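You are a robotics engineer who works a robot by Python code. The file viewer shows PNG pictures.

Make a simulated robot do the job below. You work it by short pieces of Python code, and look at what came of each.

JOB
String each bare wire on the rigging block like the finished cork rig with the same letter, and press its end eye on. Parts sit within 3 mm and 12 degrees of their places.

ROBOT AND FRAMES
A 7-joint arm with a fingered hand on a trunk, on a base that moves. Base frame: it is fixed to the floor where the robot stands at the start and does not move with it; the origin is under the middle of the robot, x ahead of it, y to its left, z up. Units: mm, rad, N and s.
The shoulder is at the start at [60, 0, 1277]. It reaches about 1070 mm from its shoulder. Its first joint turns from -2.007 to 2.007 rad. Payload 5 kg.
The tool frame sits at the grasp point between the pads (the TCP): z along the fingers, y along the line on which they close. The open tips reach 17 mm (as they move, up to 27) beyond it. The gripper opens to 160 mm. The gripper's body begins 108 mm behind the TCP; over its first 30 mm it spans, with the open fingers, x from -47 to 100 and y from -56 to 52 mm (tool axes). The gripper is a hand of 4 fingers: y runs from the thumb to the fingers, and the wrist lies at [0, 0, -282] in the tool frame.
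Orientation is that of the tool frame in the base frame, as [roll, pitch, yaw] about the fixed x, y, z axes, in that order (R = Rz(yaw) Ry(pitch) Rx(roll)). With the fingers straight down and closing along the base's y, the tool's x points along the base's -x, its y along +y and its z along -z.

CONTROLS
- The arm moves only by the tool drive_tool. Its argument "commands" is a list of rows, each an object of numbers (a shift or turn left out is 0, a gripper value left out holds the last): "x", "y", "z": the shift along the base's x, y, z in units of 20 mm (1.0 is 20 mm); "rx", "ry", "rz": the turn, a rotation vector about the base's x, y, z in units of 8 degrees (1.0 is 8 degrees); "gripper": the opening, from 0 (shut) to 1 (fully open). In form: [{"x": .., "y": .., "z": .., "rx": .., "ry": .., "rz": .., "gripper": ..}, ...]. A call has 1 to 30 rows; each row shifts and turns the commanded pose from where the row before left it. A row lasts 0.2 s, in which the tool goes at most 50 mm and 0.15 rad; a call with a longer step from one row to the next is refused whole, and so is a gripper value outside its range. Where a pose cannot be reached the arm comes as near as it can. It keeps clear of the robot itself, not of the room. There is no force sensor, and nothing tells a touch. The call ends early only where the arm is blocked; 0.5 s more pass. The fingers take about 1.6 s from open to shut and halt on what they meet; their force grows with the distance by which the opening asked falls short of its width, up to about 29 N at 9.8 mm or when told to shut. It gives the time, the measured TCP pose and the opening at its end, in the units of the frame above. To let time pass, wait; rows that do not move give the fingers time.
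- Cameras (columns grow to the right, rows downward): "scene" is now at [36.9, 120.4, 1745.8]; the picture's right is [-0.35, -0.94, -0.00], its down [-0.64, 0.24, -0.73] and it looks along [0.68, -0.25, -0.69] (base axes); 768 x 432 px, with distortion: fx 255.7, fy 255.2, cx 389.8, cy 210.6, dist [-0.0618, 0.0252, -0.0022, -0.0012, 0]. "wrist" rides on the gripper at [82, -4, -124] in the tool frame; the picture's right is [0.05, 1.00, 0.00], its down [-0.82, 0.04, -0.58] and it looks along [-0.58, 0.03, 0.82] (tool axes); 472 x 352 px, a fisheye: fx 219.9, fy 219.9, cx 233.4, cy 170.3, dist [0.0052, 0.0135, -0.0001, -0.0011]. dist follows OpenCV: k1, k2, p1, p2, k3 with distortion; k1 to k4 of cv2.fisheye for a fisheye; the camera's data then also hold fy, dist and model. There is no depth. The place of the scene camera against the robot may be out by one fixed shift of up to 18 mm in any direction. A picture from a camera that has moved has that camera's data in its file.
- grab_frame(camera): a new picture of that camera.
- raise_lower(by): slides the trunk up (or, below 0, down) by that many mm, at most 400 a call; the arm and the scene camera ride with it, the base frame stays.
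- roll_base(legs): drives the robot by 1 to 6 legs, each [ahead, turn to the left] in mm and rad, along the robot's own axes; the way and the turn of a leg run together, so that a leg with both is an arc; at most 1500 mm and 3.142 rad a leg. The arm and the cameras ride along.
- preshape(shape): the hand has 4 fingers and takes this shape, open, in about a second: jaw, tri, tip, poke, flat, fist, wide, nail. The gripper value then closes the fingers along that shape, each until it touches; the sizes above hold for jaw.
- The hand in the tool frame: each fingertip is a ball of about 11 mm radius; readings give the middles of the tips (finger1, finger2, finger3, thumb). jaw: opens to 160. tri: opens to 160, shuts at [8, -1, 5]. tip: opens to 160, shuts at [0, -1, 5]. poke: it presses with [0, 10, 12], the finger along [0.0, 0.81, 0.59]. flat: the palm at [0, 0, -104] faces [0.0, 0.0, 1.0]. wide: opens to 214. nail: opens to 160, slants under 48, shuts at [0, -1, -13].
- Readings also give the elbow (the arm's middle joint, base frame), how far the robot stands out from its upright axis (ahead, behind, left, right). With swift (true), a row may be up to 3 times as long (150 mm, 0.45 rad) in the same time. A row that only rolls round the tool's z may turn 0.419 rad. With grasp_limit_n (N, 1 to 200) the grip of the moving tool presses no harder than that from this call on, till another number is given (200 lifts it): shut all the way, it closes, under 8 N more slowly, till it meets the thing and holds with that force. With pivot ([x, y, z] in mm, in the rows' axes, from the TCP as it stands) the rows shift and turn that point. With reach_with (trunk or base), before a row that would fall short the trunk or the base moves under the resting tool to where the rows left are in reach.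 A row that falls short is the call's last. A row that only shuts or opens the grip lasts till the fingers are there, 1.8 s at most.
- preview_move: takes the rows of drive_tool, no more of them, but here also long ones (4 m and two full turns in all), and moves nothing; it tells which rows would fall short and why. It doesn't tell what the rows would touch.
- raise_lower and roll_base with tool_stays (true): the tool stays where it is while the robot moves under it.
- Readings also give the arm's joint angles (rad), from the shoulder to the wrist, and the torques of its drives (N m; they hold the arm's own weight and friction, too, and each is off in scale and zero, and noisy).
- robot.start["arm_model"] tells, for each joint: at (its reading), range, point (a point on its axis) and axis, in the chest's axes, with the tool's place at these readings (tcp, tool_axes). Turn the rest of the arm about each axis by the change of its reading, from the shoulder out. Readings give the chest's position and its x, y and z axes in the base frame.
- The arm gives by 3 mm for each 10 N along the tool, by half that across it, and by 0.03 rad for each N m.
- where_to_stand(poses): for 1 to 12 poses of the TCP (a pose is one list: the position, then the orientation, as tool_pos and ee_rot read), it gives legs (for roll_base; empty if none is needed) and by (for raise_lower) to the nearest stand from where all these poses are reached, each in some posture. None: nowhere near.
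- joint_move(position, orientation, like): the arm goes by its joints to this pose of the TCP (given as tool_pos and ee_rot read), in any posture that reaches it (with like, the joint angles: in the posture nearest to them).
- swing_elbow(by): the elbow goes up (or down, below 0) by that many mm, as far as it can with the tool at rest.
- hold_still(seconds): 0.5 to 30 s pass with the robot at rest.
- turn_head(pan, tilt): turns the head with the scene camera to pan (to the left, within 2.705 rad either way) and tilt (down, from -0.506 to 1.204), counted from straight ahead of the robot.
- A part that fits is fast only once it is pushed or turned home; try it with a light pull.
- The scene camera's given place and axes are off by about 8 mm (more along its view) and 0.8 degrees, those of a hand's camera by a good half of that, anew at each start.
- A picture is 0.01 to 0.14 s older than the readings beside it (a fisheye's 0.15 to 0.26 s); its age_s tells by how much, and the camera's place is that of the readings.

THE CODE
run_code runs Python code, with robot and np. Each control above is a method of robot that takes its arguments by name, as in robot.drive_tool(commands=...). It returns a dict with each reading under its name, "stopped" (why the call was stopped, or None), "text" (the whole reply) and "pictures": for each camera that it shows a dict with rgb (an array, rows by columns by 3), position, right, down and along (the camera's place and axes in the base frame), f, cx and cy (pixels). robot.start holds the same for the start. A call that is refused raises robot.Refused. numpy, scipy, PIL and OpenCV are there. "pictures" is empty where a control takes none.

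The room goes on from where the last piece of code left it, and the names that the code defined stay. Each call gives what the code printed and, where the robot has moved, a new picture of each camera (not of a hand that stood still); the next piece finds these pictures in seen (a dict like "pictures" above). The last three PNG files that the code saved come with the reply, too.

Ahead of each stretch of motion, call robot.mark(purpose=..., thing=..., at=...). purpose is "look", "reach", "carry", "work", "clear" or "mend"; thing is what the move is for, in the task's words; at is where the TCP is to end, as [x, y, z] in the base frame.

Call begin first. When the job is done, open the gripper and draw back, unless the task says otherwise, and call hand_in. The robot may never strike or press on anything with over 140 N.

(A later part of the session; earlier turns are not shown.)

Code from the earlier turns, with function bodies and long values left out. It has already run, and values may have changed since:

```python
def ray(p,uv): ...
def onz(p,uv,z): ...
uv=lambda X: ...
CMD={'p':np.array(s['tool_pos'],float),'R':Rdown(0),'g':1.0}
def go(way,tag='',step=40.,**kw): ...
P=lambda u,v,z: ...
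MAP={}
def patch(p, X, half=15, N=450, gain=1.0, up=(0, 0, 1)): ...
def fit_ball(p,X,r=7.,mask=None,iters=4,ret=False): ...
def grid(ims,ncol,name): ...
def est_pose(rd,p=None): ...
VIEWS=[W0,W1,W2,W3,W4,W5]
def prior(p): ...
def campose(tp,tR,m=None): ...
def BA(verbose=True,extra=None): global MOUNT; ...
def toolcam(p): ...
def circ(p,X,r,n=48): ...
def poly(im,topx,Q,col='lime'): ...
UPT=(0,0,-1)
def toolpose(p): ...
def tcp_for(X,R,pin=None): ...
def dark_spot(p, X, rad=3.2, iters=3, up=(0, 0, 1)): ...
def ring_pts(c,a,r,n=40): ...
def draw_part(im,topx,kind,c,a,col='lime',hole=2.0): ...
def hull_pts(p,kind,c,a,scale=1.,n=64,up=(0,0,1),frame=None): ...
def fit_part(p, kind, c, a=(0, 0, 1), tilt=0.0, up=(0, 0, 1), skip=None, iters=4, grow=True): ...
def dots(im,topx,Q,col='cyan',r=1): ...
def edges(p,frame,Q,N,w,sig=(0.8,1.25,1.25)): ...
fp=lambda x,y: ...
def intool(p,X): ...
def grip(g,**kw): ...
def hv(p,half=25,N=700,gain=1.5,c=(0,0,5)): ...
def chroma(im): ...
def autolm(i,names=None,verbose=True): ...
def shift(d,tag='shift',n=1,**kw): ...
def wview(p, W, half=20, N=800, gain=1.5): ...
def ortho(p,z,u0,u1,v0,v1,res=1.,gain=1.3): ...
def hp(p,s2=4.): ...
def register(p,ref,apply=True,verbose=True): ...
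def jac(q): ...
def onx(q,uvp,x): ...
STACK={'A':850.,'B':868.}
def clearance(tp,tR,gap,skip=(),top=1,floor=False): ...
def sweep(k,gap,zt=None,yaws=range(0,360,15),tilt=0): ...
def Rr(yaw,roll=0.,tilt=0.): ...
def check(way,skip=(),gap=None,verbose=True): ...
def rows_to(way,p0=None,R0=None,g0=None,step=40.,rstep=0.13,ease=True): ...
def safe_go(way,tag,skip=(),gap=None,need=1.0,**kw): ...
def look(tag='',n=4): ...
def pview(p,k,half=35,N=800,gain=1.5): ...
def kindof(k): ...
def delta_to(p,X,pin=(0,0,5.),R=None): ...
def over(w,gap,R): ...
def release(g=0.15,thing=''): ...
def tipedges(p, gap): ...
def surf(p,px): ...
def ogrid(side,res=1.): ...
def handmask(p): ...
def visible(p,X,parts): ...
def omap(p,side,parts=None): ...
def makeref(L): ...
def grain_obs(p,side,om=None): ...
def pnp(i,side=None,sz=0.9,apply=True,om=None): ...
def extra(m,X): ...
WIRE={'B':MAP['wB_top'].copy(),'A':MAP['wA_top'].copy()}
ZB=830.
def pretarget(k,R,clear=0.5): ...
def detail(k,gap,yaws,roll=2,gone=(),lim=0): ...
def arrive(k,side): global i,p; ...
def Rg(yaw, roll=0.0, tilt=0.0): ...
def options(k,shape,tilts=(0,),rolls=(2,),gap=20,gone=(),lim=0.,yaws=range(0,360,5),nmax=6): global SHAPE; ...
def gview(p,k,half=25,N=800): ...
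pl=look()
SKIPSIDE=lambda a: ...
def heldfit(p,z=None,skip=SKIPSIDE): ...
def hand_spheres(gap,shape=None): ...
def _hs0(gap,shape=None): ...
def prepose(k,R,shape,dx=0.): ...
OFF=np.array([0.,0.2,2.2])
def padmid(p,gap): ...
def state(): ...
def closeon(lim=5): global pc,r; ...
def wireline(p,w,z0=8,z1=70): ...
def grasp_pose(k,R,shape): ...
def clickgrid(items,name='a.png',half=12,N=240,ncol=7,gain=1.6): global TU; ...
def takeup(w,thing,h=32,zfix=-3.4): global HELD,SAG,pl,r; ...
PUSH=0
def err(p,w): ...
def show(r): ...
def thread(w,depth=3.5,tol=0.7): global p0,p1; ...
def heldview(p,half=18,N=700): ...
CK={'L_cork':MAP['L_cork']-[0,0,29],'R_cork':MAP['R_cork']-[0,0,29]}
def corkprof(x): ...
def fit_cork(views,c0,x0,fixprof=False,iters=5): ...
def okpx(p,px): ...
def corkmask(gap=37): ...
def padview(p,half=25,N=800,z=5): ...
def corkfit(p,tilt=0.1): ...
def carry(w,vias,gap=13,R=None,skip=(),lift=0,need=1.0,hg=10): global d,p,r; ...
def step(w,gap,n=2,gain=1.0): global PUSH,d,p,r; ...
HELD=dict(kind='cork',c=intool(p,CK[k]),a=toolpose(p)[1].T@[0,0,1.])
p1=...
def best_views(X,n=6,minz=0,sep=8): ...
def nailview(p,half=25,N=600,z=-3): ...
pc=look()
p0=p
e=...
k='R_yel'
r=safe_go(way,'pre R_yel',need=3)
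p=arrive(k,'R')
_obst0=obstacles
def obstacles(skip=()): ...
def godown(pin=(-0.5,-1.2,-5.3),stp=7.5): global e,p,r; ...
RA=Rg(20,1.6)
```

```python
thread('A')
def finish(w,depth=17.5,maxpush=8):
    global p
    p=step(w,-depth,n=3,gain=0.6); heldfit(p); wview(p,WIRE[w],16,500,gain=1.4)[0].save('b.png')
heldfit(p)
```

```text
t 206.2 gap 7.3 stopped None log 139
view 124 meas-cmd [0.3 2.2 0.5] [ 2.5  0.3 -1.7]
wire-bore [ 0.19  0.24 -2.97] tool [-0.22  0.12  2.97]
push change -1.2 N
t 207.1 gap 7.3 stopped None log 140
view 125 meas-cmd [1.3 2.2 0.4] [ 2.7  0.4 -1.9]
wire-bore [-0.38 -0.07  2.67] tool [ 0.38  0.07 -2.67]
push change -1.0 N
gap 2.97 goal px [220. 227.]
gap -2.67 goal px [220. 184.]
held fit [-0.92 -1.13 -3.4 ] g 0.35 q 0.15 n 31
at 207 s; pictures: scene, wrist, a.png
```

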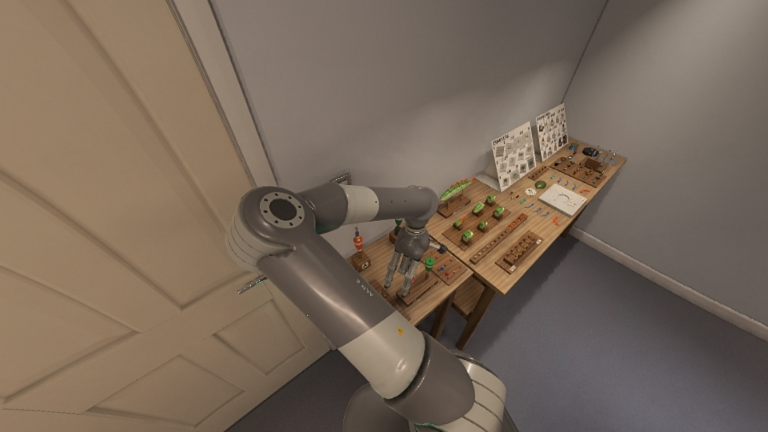

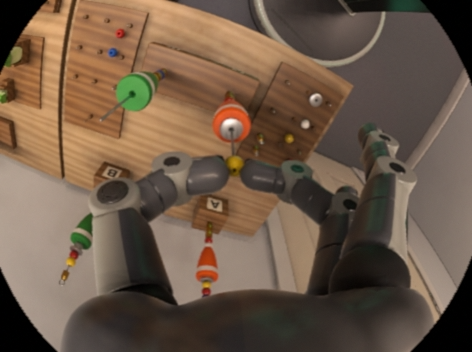

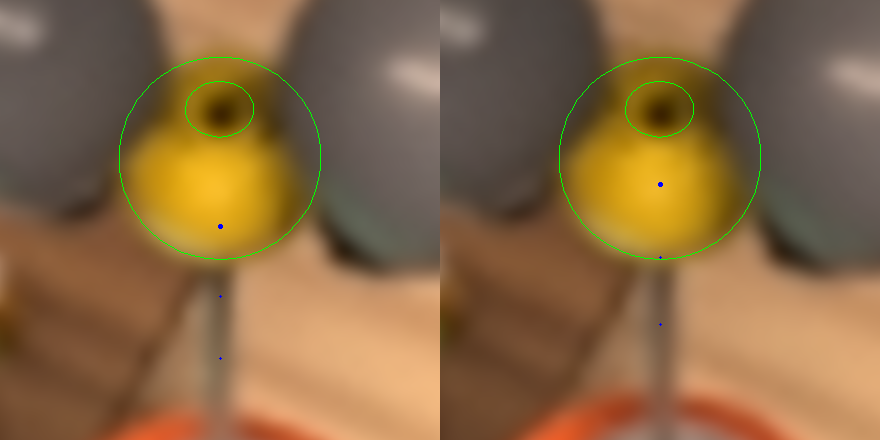

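```python
finish('A')
```

```text
t 208.1 gap 7.3 stopped None log 141
view 126 meas-cmd [1.  1.6 0.1] [ 2.3  1.6 -0.8]
wire-bore [-0.15 -0.01 17.81] tool [  0.14   0.54 -17.81]
push change 0.0 N
held fit [-0.91 -0.98 -3.4 ] g -0.03 q 0.18 n 30
gap -17.81 goal px [250.  65.]
at 208 s; pictures: scene, wrist, b.png
```

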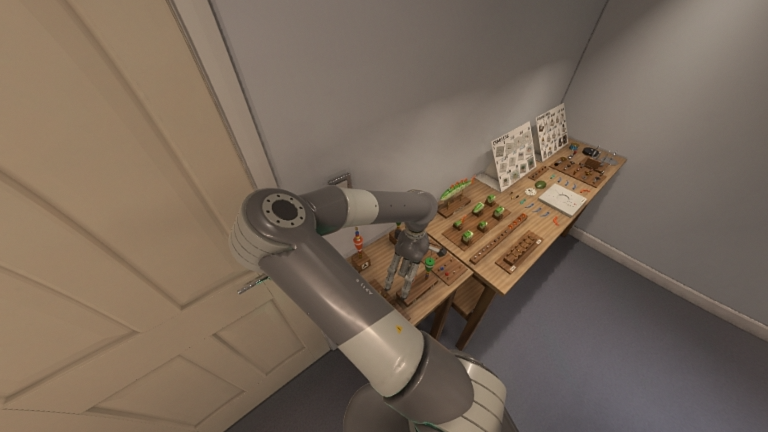

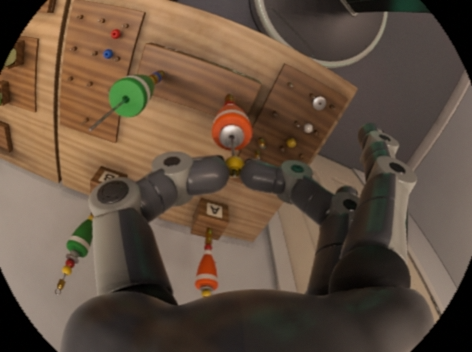

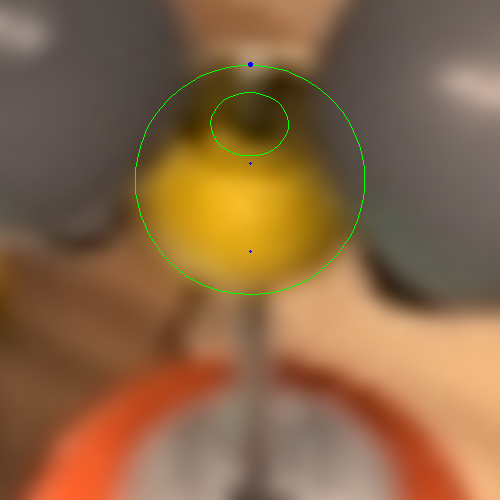

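```python
release(0.135,'yellow bead on wire A'); STACK['A']=984; SAG=False
k='L_red'; Rk=Rg(24,1.5); tp,pin=prepose(k,Rk,'nail',dx=-0.5); print(uv(tp),pin,clearance(tp,Rk,21,skip=[k],top=4)); t=tp-OFF
robot.mark(purpose='reach',thing='red bead for wire A',at=list(t))
c0=CMD['p'].copy()
way=[(c0+[0,0,14]+CMD['R']@[-30,0,0],None,None,17),(P(595,-185,1005),Rk,None,36),(P(602,-118,925),Rk,None,38),(t+[0,0,21],Rk,None,26)]
r=safe_go(way,'pre L_red',need=3); p=arrive(k,'L'); state(); print(intool(p,MAP[k]))
grid([pview(p,k,40,600)[0],nailview(p,25,600,-12)],2,'a.png')
```

```text
t 209.6 gap 21.7 stopped None [-0.2, 21.0, -12.1] [0.1, -23.3, -14.4]
[ 601.704 -110.243  830.486] [-0.5   -0.919 -5.44 ] [(6.5, 'pegL_cork', 'thumb'), (9.1, 'L20', 'finger'), (9.7, 'L20', 'finger'), (10.2, 'pegL_cork', 'thumb')]
clear [(9.5, 'wireA', 'finger'), (25.2, 'wireA', 'thumb'), (57.4, 'pegL_cork', 'thumb'), (6.9, 'pegL_cork', 'thumb')]
t 212.3 gap 21.8 stopped None log 143
view 127 meas-cmd [2.8 0.8 1.1] [ 1.1 -1.2  2.9]
127 pnp n 2 15 true-cmd [ 2.05 -0.04  3.15] sdz 0.34 rms 0.08 0.29
fit [ 602.8 -110.8  835.9] shift [0.2 0.2 0. ] g 0.05 q 0.25 n 61
tcp [ 572.1 -222.2  852.4] tq [-28.08, -10.58, -1.4, 0.34] tips [-0.2, 21.0, -12.1] [0.1, -23.3, -14.4]
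[ 1.244 -0.665 16.519]
at 212 s; pictures: scene, wrist, a.png
```

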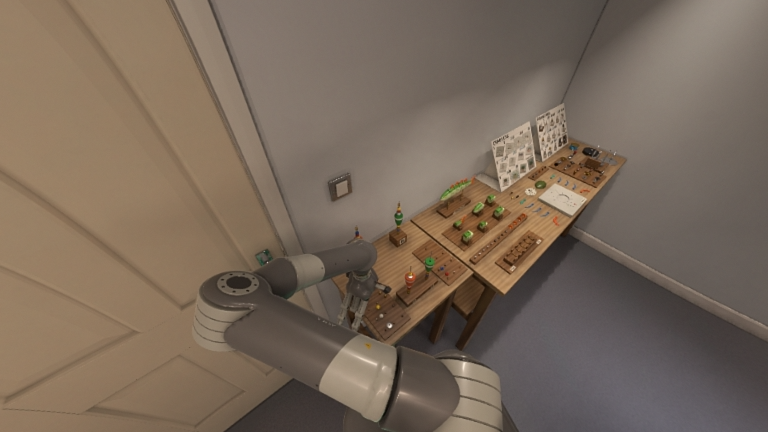

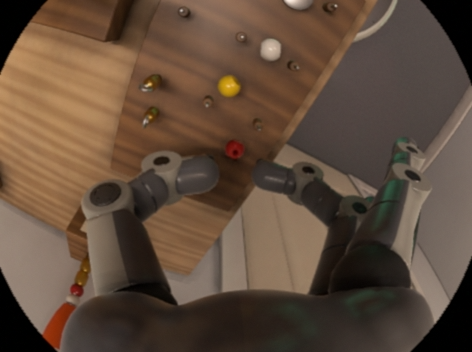

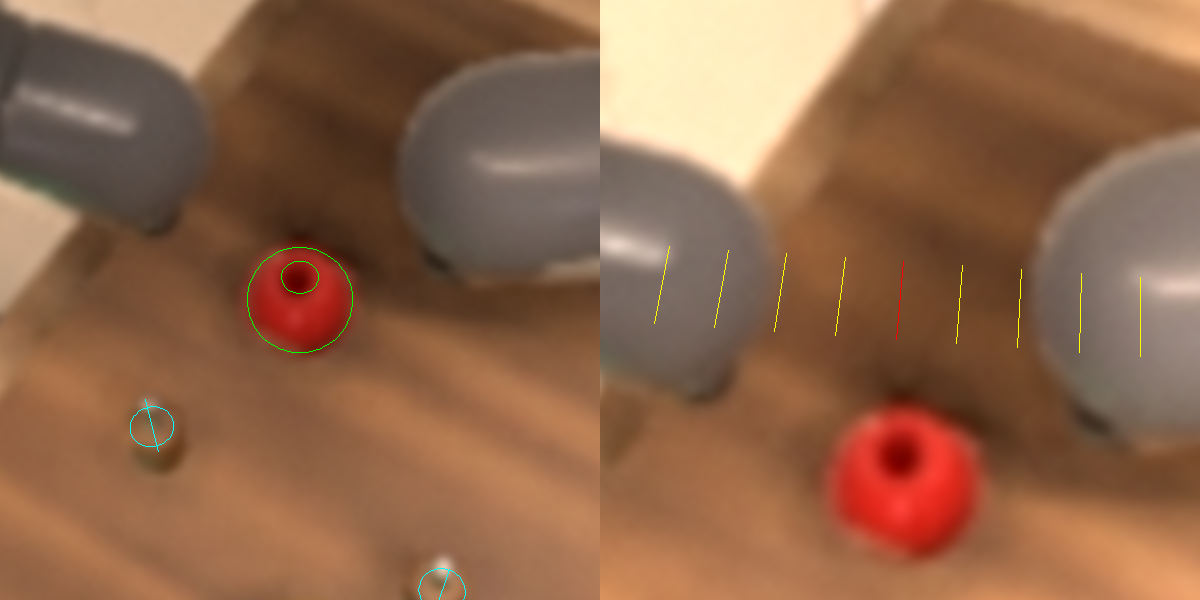

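```python
print(uv(r['elbow']))
godown((-0.5,-1.0,-5.3)); grid([gview(p,k,25,600)[0],nailview(p,25,600,-5)],2,'a.png')
```

```text
[ 486.351  189.027 1355.6  ]
part in tool [ 1.24 -0.66 16.52] move [ -1.86   0.47 -21.81]
t 213.3 gap 21.8 stopped None log 144
view 128 meas-cmd [1.7 0.9 1.7] [ 0.4 -2.6  2.9]
128 pnp n 2 12 true-cmd [1.43 0.29 3.3 ] sdz 0.33 rms 0.13 0.32
fit [ 602.8 -111.4  835.9] shift [-0.1 -0.6  0. ] g 0.26 q 0.30 n 62
tcp [ 569.6 -221.4  830.8] tq [-27.92, -9.74, -0.88, 0.37] tips [-0.2, 21.0, -12.1] [0.1, -23.3, -14.4]
in tool [-0.79 -1.99 -5.17]
centre px [324. 299.]
at 213 s; pictures: scene, wrist, a.png
```

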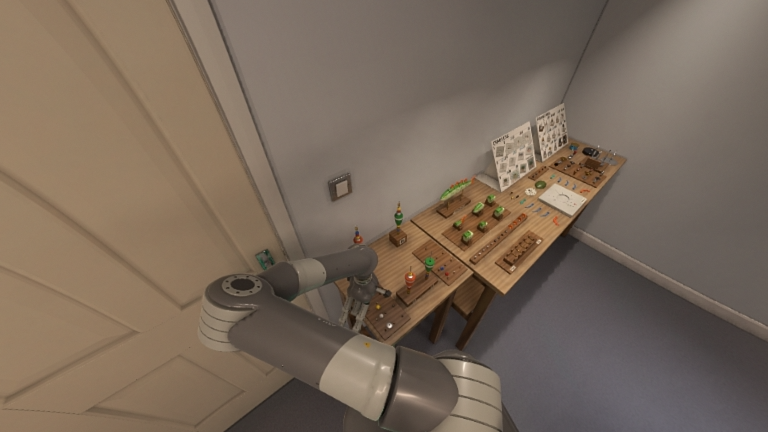

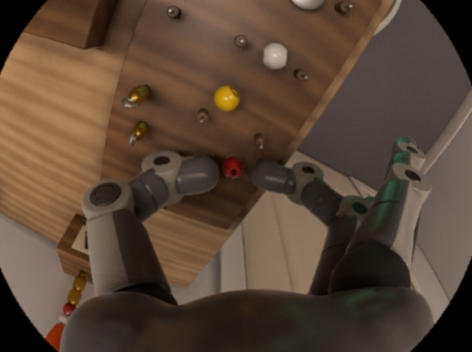

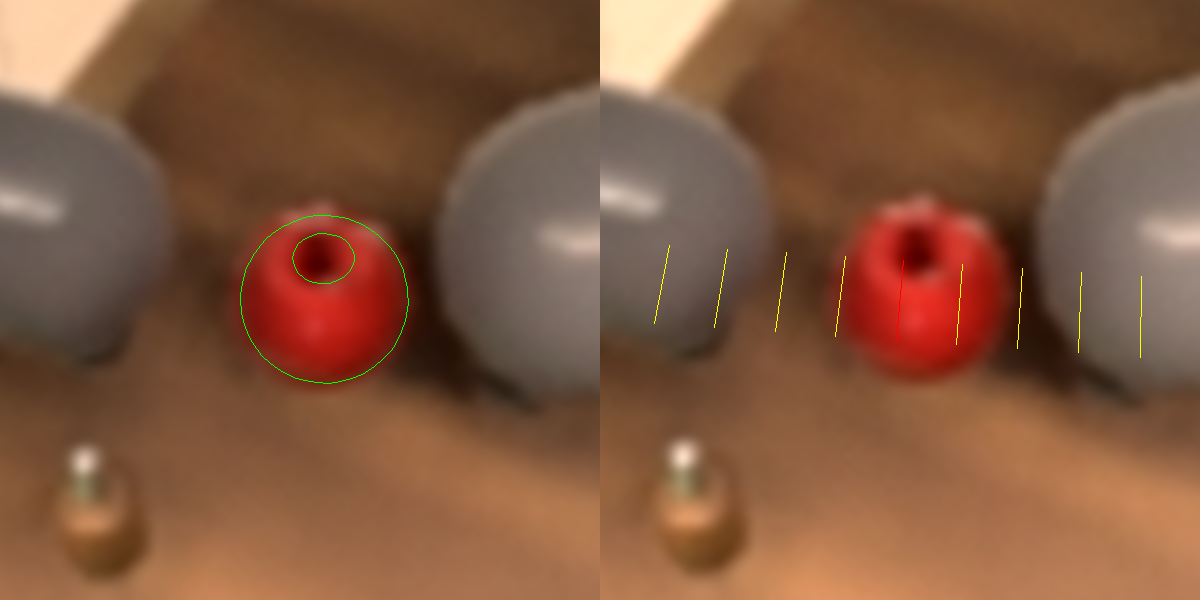

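```python
closeon(); takeup('A','red bead for wire A'); print(HELD, r['fingertips'])
grid([heldview(pc,15,600)[0],heldview(pl,15,600)[0]],2,'a.png')
```

```text
t 214.4 gap 8.7 stopped None [-0.4, 12.8, -12.3] [0.5, -18.2, -14.2]
view 129 meas-cmd [1.5 1.  1.6] [ 0.3 -2.5  2.6]
129 pnp n 0 11 true-cmd [1.64 0.41 3.88] sdz 0.38 rms None 0.38
tcp [ 569.8 -221.3  831.4] [-27.13, -9.72, -0.75, 0.37]
{'kind': 'bead', 'c': array([-0.553, -2.075, -4.593]), 'a': array([-0.003,  0.025, -1.   ])}
t 215.6 gap 8.2 stopped None log 146
view 130 meas-cmd [0.8 1.5 0.4] [ 0.3 -3.8  3.4]
held fit [-1.07 -1.36 -3.4 ] g -0.24 q 0.14 n 28
{'kind': 'bead', 'c': array([-1.069, -1.35 , -3.4  ]), 'a': array([-0.003,  0.025, -1.   ])} [[30.0, 99.7, 1.8], [-0.4, 12.8, -12.3], [-29.9, 100.8, 2.9], [0.6, -17.3, -14.3]]
at 216 s; pictures: scene, wrist, a.png
```

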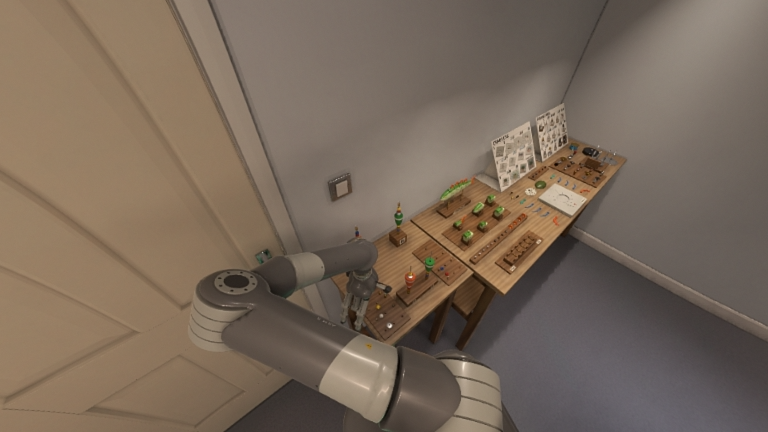

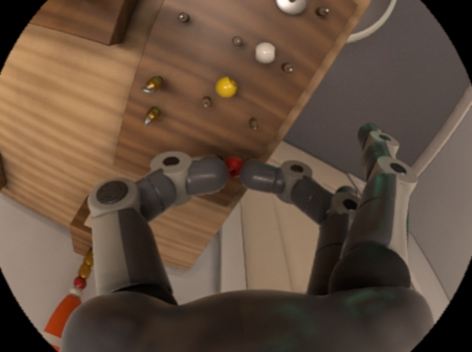

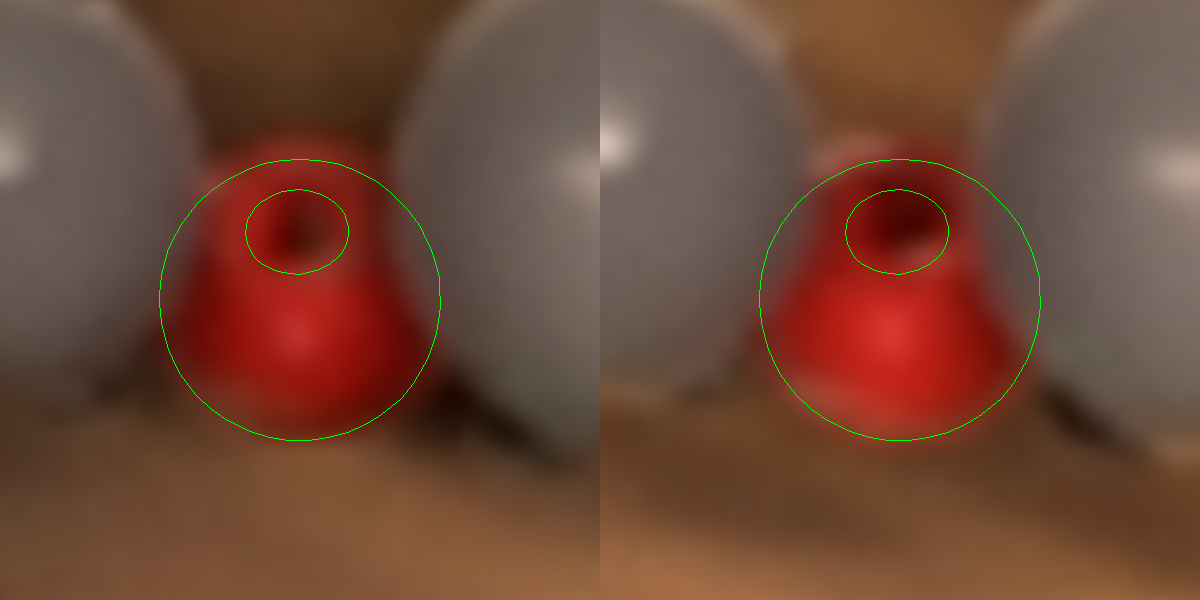

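```python
def seat(pc,pl,zc=None,y=None):
    zc=intool(pc,MAP[k])[2] if zc is None else zc
    q=toolcam(pc); o=fit_part(q,HELD['kind'],np.array([HELD['c'][0],HELD['c'][1],zc]),HELD['a'],up=UPT,skip=SKIPSIDE); c0=onz(q,o['uv'],zc)
    q=toolcam(pl); o2=fit_part(q,HELD['kind'],c0,HELD['a'],up=UPT,skip=SKIPSIDE); dd=ray(q,o2['uv']); c1=q['position']+dd*(c0[0]-q['position'][0])/dd[0]
    print('at grip',c0.round(2),'lifted',c1.round(2),'g %.2f %.2f'%(o['g'],o2['g'])); return c0,c1
c0_,c1_=seat(pc,pl)
HELD['c']=np.array([-0.7,-1.35,-4.1]); RA=Rg(20,1.4)
carry('A',[(P(598,-125,960),Rg(23,1.5),0,33),(P(575,-190,1040),Rg(22,1.5),0,36)],R=RA,gap=13)
heldfit(p); grid([wview(p,WIRE['A'],18,600)[0],heldview(p,15,600)[0]],2,'a.png')
```

```text
at grip [-0.7  -1.82 -4.59] lifted [-0.7  -1.6  -5.53] g 0.36 0.51
clear [(11.6, 'pegL_cork', 'thumb'), (62.4, 'wireA', 'thumb'), (27.4, 'wireA', 'thumb'), (18.8, 'wireA', 'thumb')]
t 218.4 gap 7.9 stopped None log 147
view 131 meas-cmd [0.9 1.2 0.7] [ 1.8 -1.6 -1.7]
reg n 9734 corr 0.95 true-cmd [1.143 0.748 2.178] [ 0.002 -0.003 -0.001]
wire-bore [ -1.15  -0.55 -12.98] tool [ 1.26 -0.69 12.96]
held fit [-1.3  -1.57 -4.1 ] g 0.10 q 0.20 n 34
gap 12.98 goal px [300. 392.]
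at 218 s; pictures: scene, wrist, a.png
```

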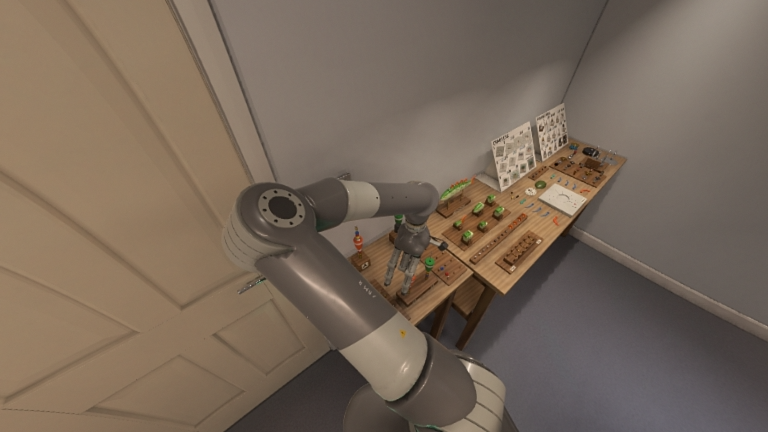

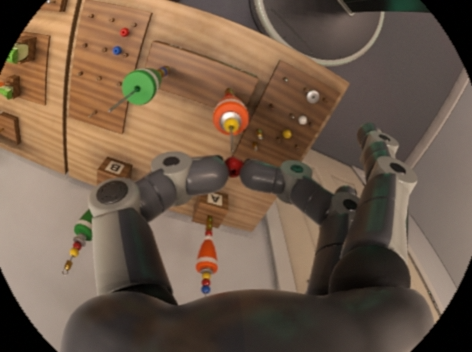

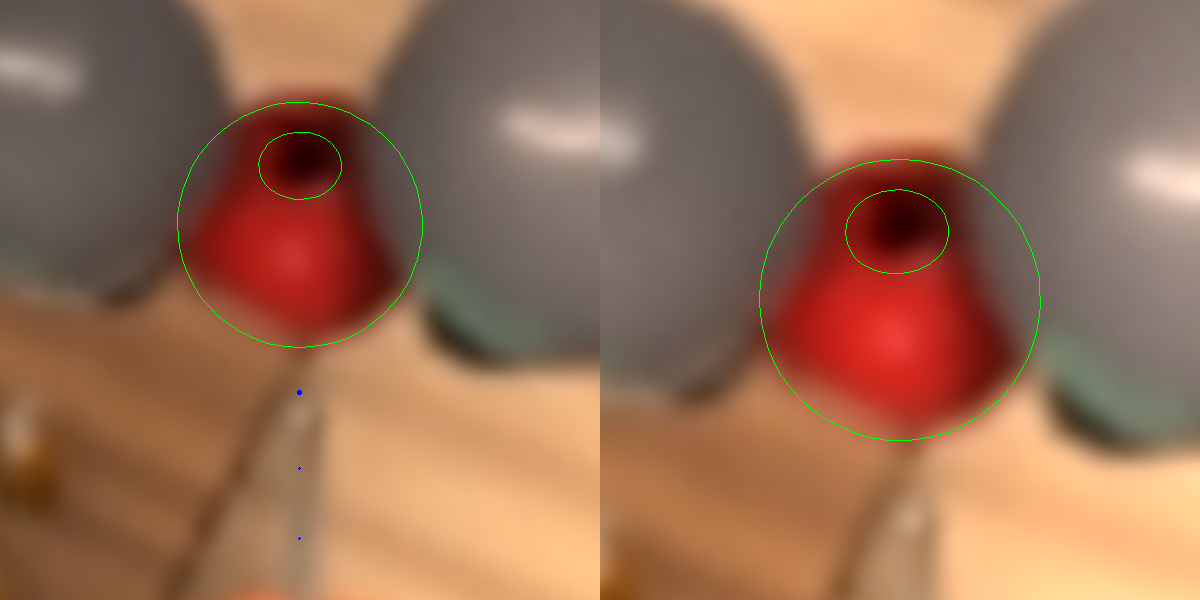

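```python
HELD['c']=np.array([-0.9,-1.5,-4.3]); d=err(p,'A'); thread('A'); heldfit(p)
```

```text
wire-bore [ -1.37  -0.43 -13.17] tool [ 1.46 -0.54 13.16]
t 219.2 gap 7.9 stopped None log 148
view 132 meas-cmd [0.8 1.3 0.2] [ 2.  -1.5 -0.1]
wire-bore [ 0.65  0.66 -2.17] tool [-0.74  0.49  2.18]
push change -2.3 N
t 219.9 gap 7.9 stopped None log 149
view 133 meas-cmd [ 0.8  1.6 -0.2] [ 1.3 -0.8  0.3]
wire-bore [-0.32 -0.65 -1.22] tool [ 0.43 -0.62  1.21]
push change -0.8 N
t 220.6 gap 7.9 stopped None log 150
view 134 meas-cmd [0.2 1.2 0.7] [ 1.4 -2.  -2.2]
wire-bore [ 0.53  0.2  -1.42] tool [-0.55  0.07  1.43]
push change 5.3 N
t 221.5 gap 7.9 stopped None log 151
view 135 meas-cmd [1.8 1.7 1.2] [ 1.  -1.4 -1.4]
wire-bore [-0.68 -0.75  1.92] tool [ 0.79 -0.58 -1.93]
push change -0.5 N
gap 1.42 goal px [220. 215.]
gap -1.92 goal px [220. 190.]
held fit [-1.24 -1.66 -4.3 ] g 0.17 q 0.16 n 28
at 221 s; pictures: scene, wrist, a.png
```

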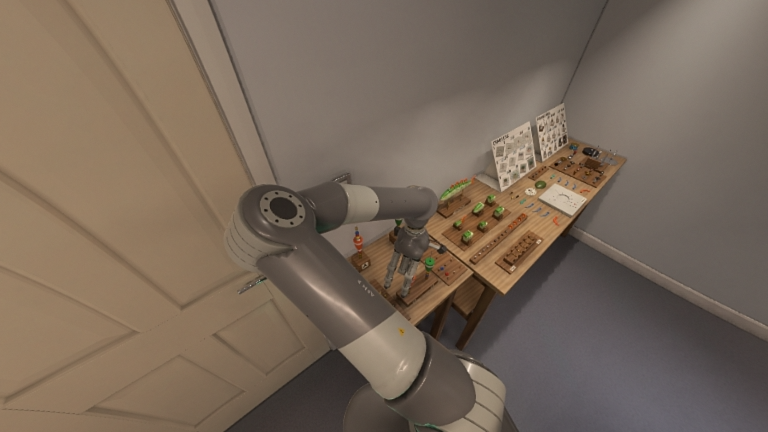

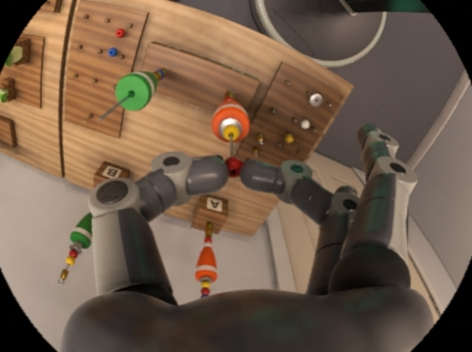

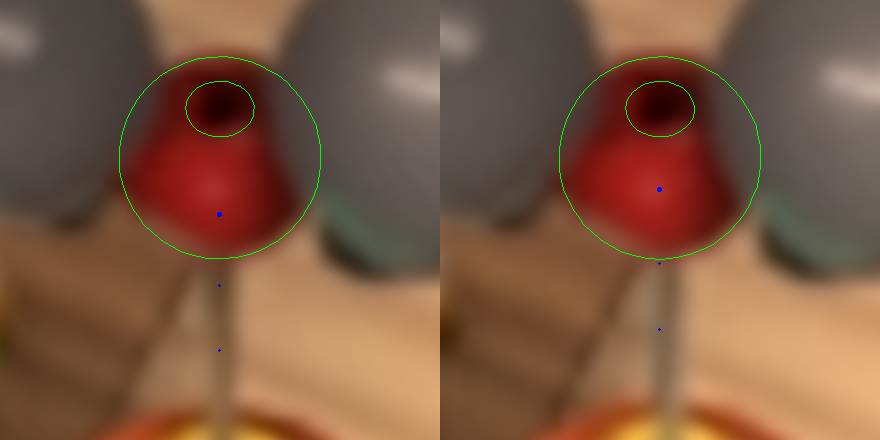

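```python
p=step('A',-7,n=2,gain=0.5); c_=heldfit(p)
if PUSH<6 and abs(c_[0]+1.24)<0.6 and r['finger_gap']<9: finish('A')
else: wview(p,WIRE['A'],16,500,gain=1.4)[0].save('b.png')
```

```text
t 222.3 gap 7.9 stopped None log 152
view 136 meas-cmd [0.9 1.9 1.1] [ 1.2 -1.7 -1.6]
wire-bore [-0.01  0.36  7.31] tool [-0.07  0.54 -7.3 ]
push change -1.5 N
held fit [-1.27 -1.65 -4.3 ] g 0.10 q 0.16 n 32
t 223.1 gap 7.9 stopped None log 153
view 137 meas-cmd [1.6 1.4 1. ] [ 1.3 -1.  -0.4]
wire-bore [-0.32  0.1  16.02] tool [  0.26   0.55 -16.01]
push change -4.5 N
held fit [-1.15 -1.51 -4.3 ] g 0.11 q 0.33 n 29
gap -16.02 goal px [250.  81.]
at 223 s; pictures: scene, wrist, b.png
```

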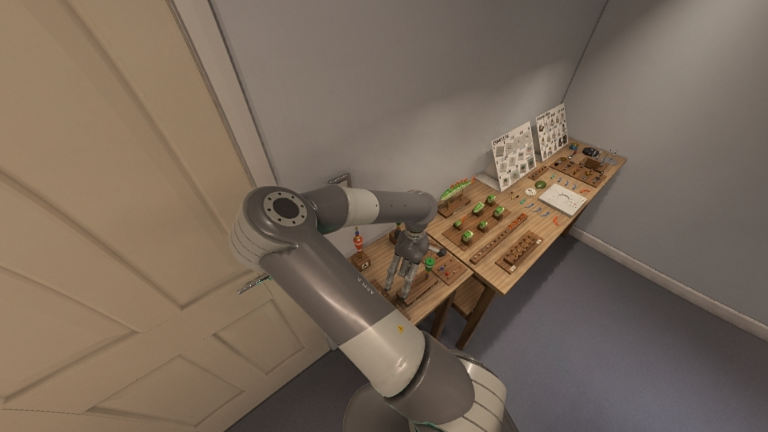

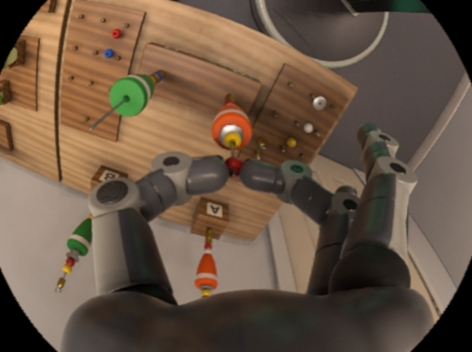

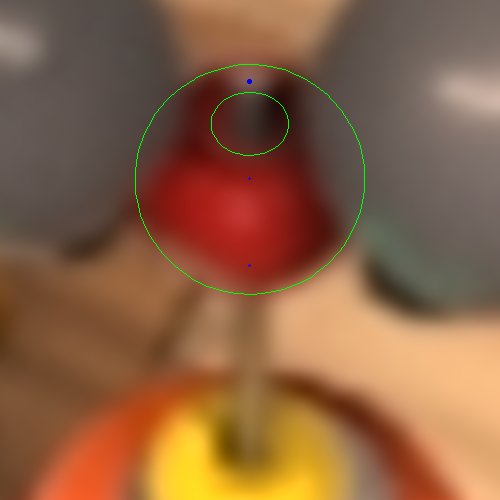

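```python
release(0.125,'red bead on wire A'); STACK['A']=996; SAG=False
k='R_blue_f'; out=[]
for y in range(40,130,2):
    for ro in (0,2,4):
        for dx in (-1,-0.3,0.5):
            R=Rg(y,ro); tp,pin=prepose(k,R,'nail',dx=dx)
            c=min(clearance(tp,R,g_,skip=[k]) for g_ in (19,13,8)); out.append((c[0],y,ro,dx,c[1:]))
out.sort(reverse=True); print(out[:25])
pview(VIEWS[49],k,55,800)[0].save('a.png')
```

```text
t 224.4 gap 20.0 stopped None [0.0, 19.8, -11.5] [0.2, -22.8, -13.5]
[(2.0, 52, 4, 0.5, ('R_red_f', 'finger')), (2.0, 50, 2, 0.5, ('R11', 'thumb')), (1.9, 50, 4, 0.5, ('R11', 'thumb')), (1.8, 50, 0, 0.5, ('R_red_f', 'finger')), (1.4, 54, 4, 0.5, ('R_red_f', 'finger')), (1.4, 52, 4, -0.3, ('R_red_f', 'finger')), (1.4, 48, 0, 0.5, ('R11', 'thumb')), (1.3, 52, 2, 0.5, ('R_red_f', 'finger')), (1.3, 48, 4, 0.5, ('R11', 'thumb')), (1.3, 48, 2, 0.5, ('R11', 'thumb')), (1.2, 50, 4, -0.3, ('R11', 'thumb')), (1.2, 50, 2, -0.3, ('R11', 'thumb')), (1.1, 50, 0, -0.3, ('R_red_f', 'finger')), (1.0, 52, 0, 0.5, ('R_red_f', 'finger')), (0.9, 120, 4, -1, ('R10', 'thumb')), (0.8, 118, 4, -0.3, ('R10', 'thumb')), (0.8, 52, 4, -1, ('R_red_f', 'finger')), (0.7, 56, 4, 0.5, ('R_red_f', 'finger')), (0.7, 54, 4, -0.3, ('R_red_f', 'finger')), (0.7, 46, 0, 0.5, ('R11', 'thumb')), (0.6, 114, 2, 0.5, ('R20', 'thumb')), (0.6, 54, 2, 0.5, ('R_red_f', 'finger')), (0.6, 52, 2, -0.3, ('R_red_f', 'finger')), (0.6, 48, 0, -0.3, ('R11', 'thumb')), (0.6, 46, 4, 0.5, ('R11', 'thumb'))]
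at 224 s; pictures: scene, wrist, a.png
```

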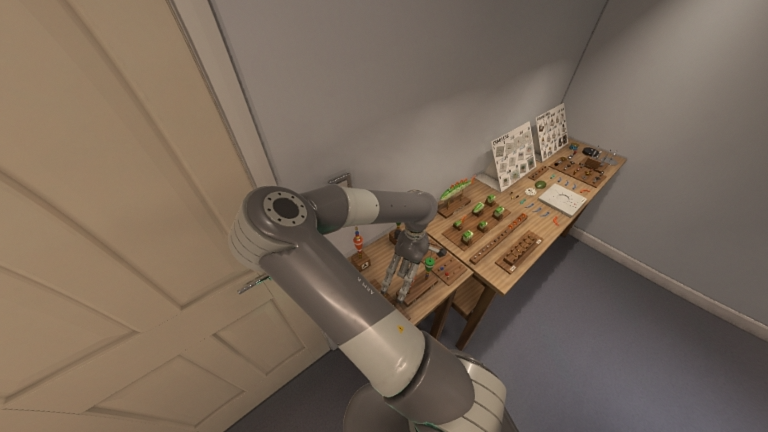

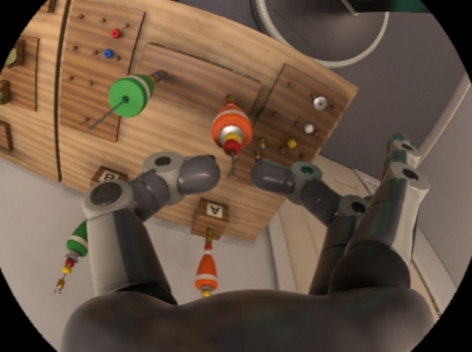

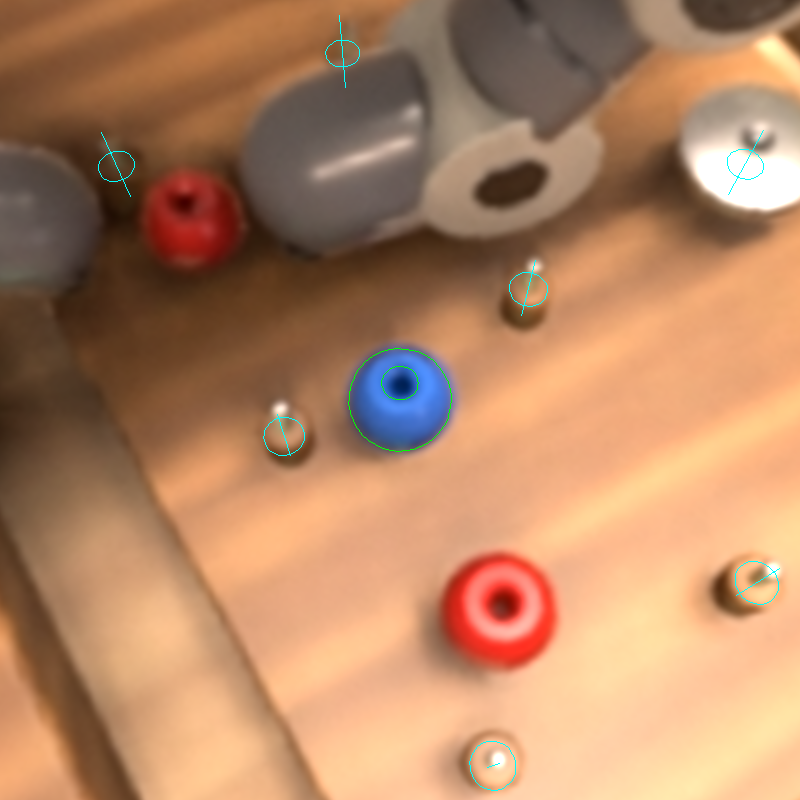

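```python
Rk=Rg(50,2); tp,pin=prepose(k,Rk,'nail',dx=0.2); print(uv(tp),pin,clearance(tp,Rk,20,skip=[k],top=6)); t=tp-OFF
robot.mark(purpose='reach',thing='blue bead for wire A',at=list(t))
c0=CMD['p'].copy()
way=[(c0+[0,0,30],None,None,15),(P(531,-300,1058),Rg(26,2),None,26),(P(528,-420,1058),Rg(44,2),None,42),(P(526,-458,1010),Rk,None,32),(P(528,-455,915),Rk,None,34),(t+[0,0,21],Rk,None,24)]
r=safe_go(way,'pre R_blue_f',need=3); p=arrive(k,'R'); state(); print(intool(p,MAP[k]))
grid([pview(p,k,45,700)[0],nailview(p,25,700,-12)],2,'a.png')
```

```text
[ 529.84  -450.816  830.489] [ 0.2   -0.959 -5.448] [(1.7, 'R_red_f', 'finger'), (2.1, 'R11', 'thumb'), (2.3, 'R11', 'thumb'), (7.0, 'R21', 'thumb'), (7.0, 'corkB', 'spare'), (7.2, 'R10', 'finger')]
clear [(8.1, 'wireA', 'thumb'), (21.1, 'wireA', 'thumb'), (31.8, 'wireB', 'thumb'), (52.4, 'wireB', 'spare'), (21.6, 'corkB', 'spare'), (7.0, 'corkB', 'spare')]
t 227.9 gap 19.9 stopped None log 155
view 138 meas-cmd [ 0.3  2.5 -0.9] [ 2.1 -2.2  0.3]
138 pnp n 2 54 true-cmd [ 0.21  0.54 -0.05] sdz 0.24 rms 0.17 0.16
fit [ 530.7 -451.6  835.9] shift [0.1 0.1 0. ] g 0.42 q 0.14 n 64
tcp [ 435.3 -542.5  849.2] tq [-33.69, -9.42, -3.69, 0.35] tips [0.0, 19.8, -11.5] [0.2, -22.8, -13.5]
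[ 0.489 -1.713 13.282]
at 228 s; pictures: scene, wrist, a.png
```

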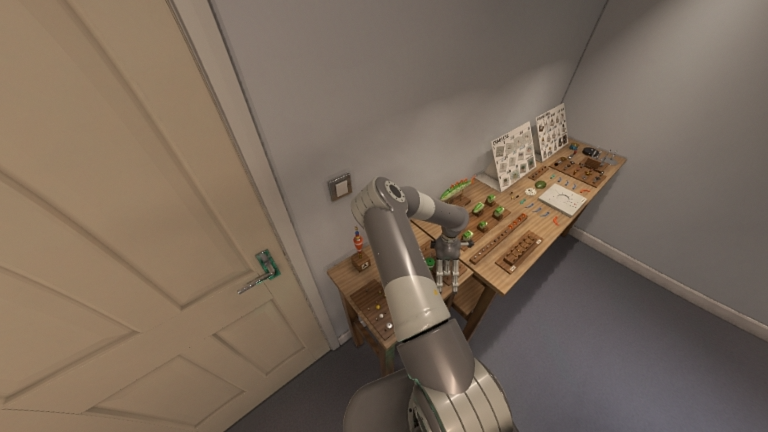

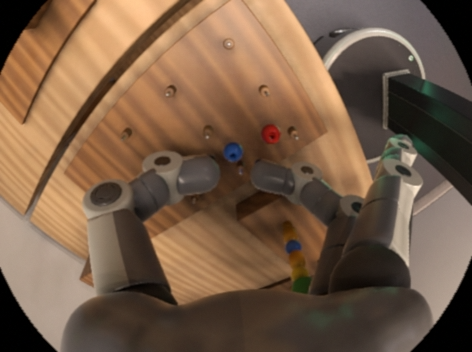

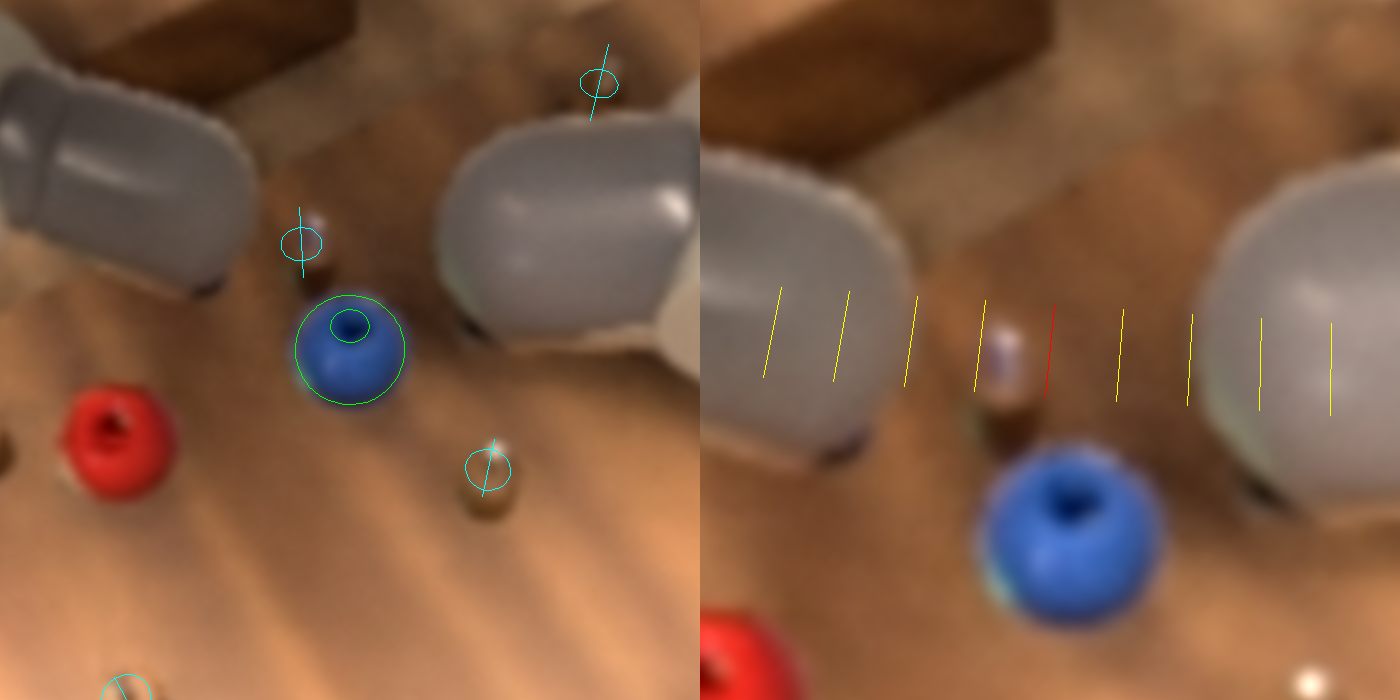

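```python
godown((0.2,-1.0,-5.3)); grid([pview(p,k,45,700)[0],nailview(p,25,700,-5)],2,'a.png')
```

```text
part in tool [ 0.49 -1.71 13.28] move [ -0.15  -0.2  -18.6 ]
t 228.9 gap 19.9 stopped None log 156
view 139 meas-cmd [ 0.7  1.6 -0.7] [ 1.3 -1.9  0.9]
139 pnp n 1 47 true-cmd [0.03 0.78 1.6 ] sdz 0.22 rms 0.25 0.13
fit [ 530.4 -451.6  835.9] shift [-0.3  0.   0. ] g 0.28 q 0.16 n 58
tcp [ 435.  -542.4  832.3] tq [-34.95, -9.85, -3.29, 0.3] tips [0.0, 19.8, -11.5] [0.2, -22.8, -13.5]
in tool [ 0.38 -1.16 -3.66]
at 229 s; pictures: scene, wrist, a.png
```

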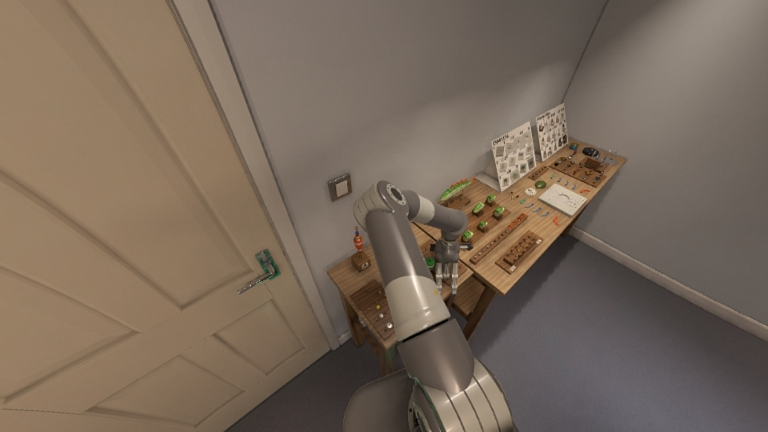

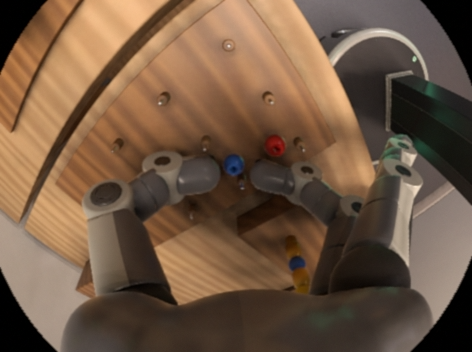

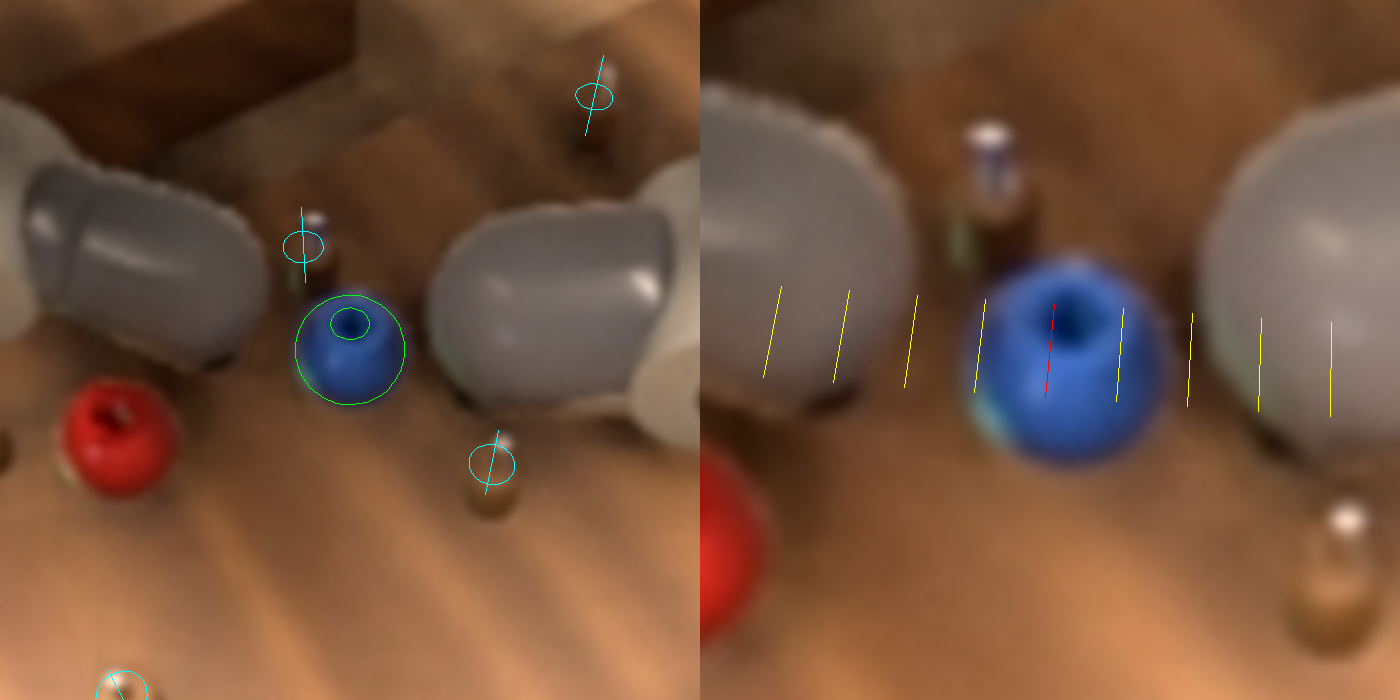

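```python
def closeon(lim=5,dd=None):
    global r,pc
    if dd is None: r=grip(0.0,grasp_limit_n=lim)
    else: t=CMD['p']+dd; r=go([(t,None,None,5),(t,None,0.0,5)],'grip',grasp_limit_n=lim)
    pc=look(); pnp(len(VIEWS)-1,k[0],sz=2); print('tcp',toolpose(pc)[0].round(1),r['joint torques'][1:5])
closeon(dd=CMD['R']@[0.3,0,0]+[0,0,-1.6]); takeup('A','blue bead for wire A'); print(HELD, r['fingertips']); c0_,c1_=seat(pc,pl)
grid([heldview(pc,15,600)[0],heldview(pl,15,600)[0]],2,'a.png')
```

```text
t 230.4 gap 8.3 stopped None log 157
view 140 meas-cmd [1.2 2.1 0.8] [ 0.2 -2.8  0.4]
140 pnp n 0 49 true-cmd [0.73 1.11 2.24] sdz 0.24 rms None 0.16
tcp [ 435.4 -542.3  831.3] [-34.16, -9.5, -3.54, 0.18]
{'kind': 'bead', 'c': array([ 0.829, -0.946, -4.602]), 'a': array([-0.002,  0.033, -0.999])}
t 231.7 gap 7.6 stopped None log 158
view 141 meas-cmd [1.2 1.8 0.4] [-0.1 -1.8  0.9]
held fit [ 0.42 -0.91 -3.4 ] g 0.34 q 0.13 n 29
{'kind': 'bead', 'c': array([ 0.421, -1.35 , -3.4  ]), 'a': array([-0.002,  0.033, -0.999])} [[30.1, 110.3, -2.0], [0.3, 13.0, -12.2], [-29.9, 100.4, 2.4], [-0.9, -17.1, -14.4]]
at grip [ 1.09 -1.16 -4.6 ] lifted [ 1.09 -0.96 -4.42] g 0.36 0.28
at 232 s; pictures: scene, wrist, a.png
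```

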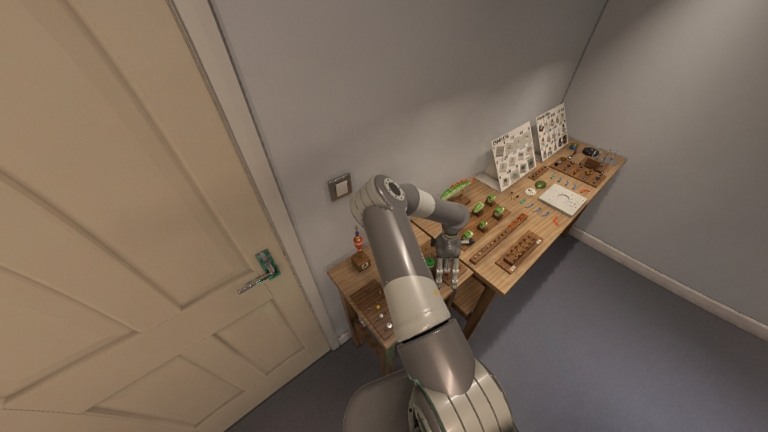

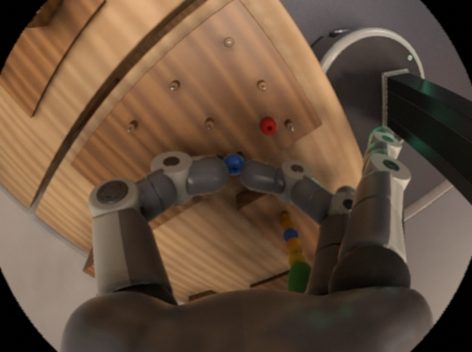

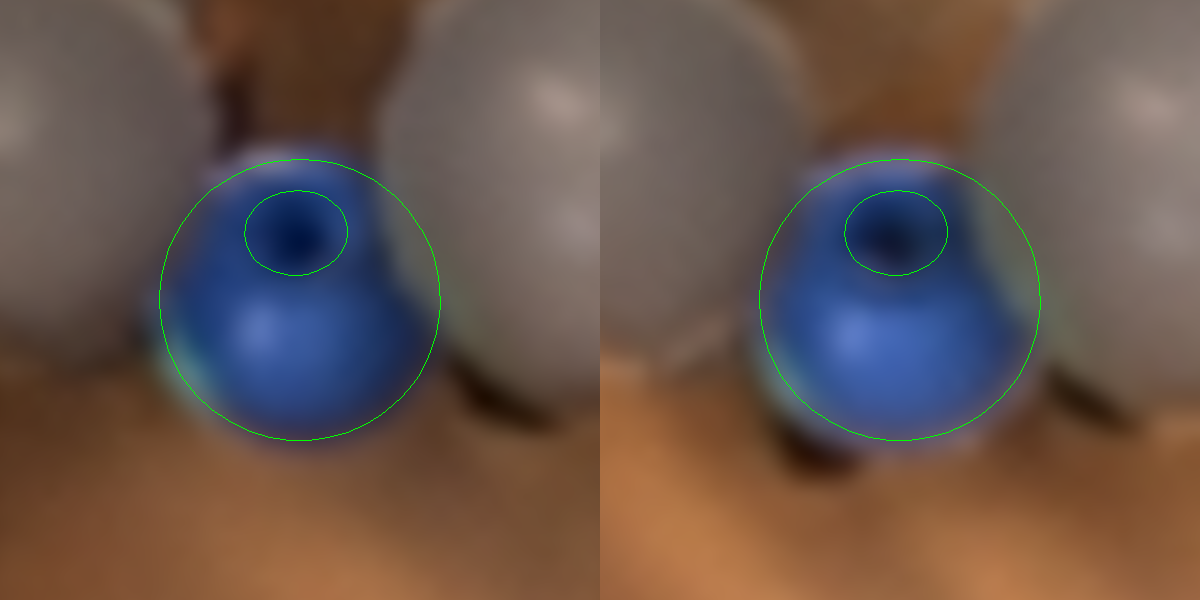

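```python
HELD['c']=np.array([0.9,-1.0,-4.2]); RA=Rg(20,1.8)
def thread(w,depth=3.5,tol=0.75):
    global p0,p1
    p0=step(w,3.0,gain=0.8)
    for it in range(2):
        if np.hypot(d[0],d[1])<=tol and d[2]>-4.6: break
        p0=step(w,min(1.8,-d[2]) if d[2]<-1.0 else 1.2,n=1,gain=0.55)
    if np.hypot(d[0],d[1])<=tol+.15:
        p1=step(w,-depth,n=3,gain=0.5); grid([wview(pp,WIRE[w],16,440,gain=1.3)[0] for pp in (p0,p1)],2,'a.png')
    else: wview(p0,WIRE[w],16,500)[0].save('a.png')
carry('A',[(P(528,-460,985),Rg(50,2),0,36),(P(530,-430,1056),Rg(42,2),0,30),(P(531,-330,1060),Rg(26,2),0,38)],R=RA,gap=13)
heldfit(p); grid([wview(p,WIRE['A'],18,600)[0],heldview(p,15,600)[0]],2,'a.png')
```

```text
clear [(7.5, 'corkB', 'spare'), (35.1, 'wireB', 'spare'), (32.0, 'wireA', 'spare'), (30.0, 'wireA', 'finger'), (18.9, 'wireA', 'thumb')]
t 235.0 gap 7.6 stopped None log 159
view 142 meas-cmd [1.  0.8 0.4] [-1.   0.3  2.1]
reg n 9688 corr 0.94 true-cmd [0.594 0.788 0.689] [-0.001 -0.002  0.001]
wire-bore [ -0.6   -0.59 -11.49] tool [ 0.7  -0.82 11.47]
held fit [ 1.24 -1.13 -4.2 ] g 0.17 q 0.15 n 33
gap 11.49 goal px [300. 379.]
at 235 s; pictures: scene, wrist, a.png
```

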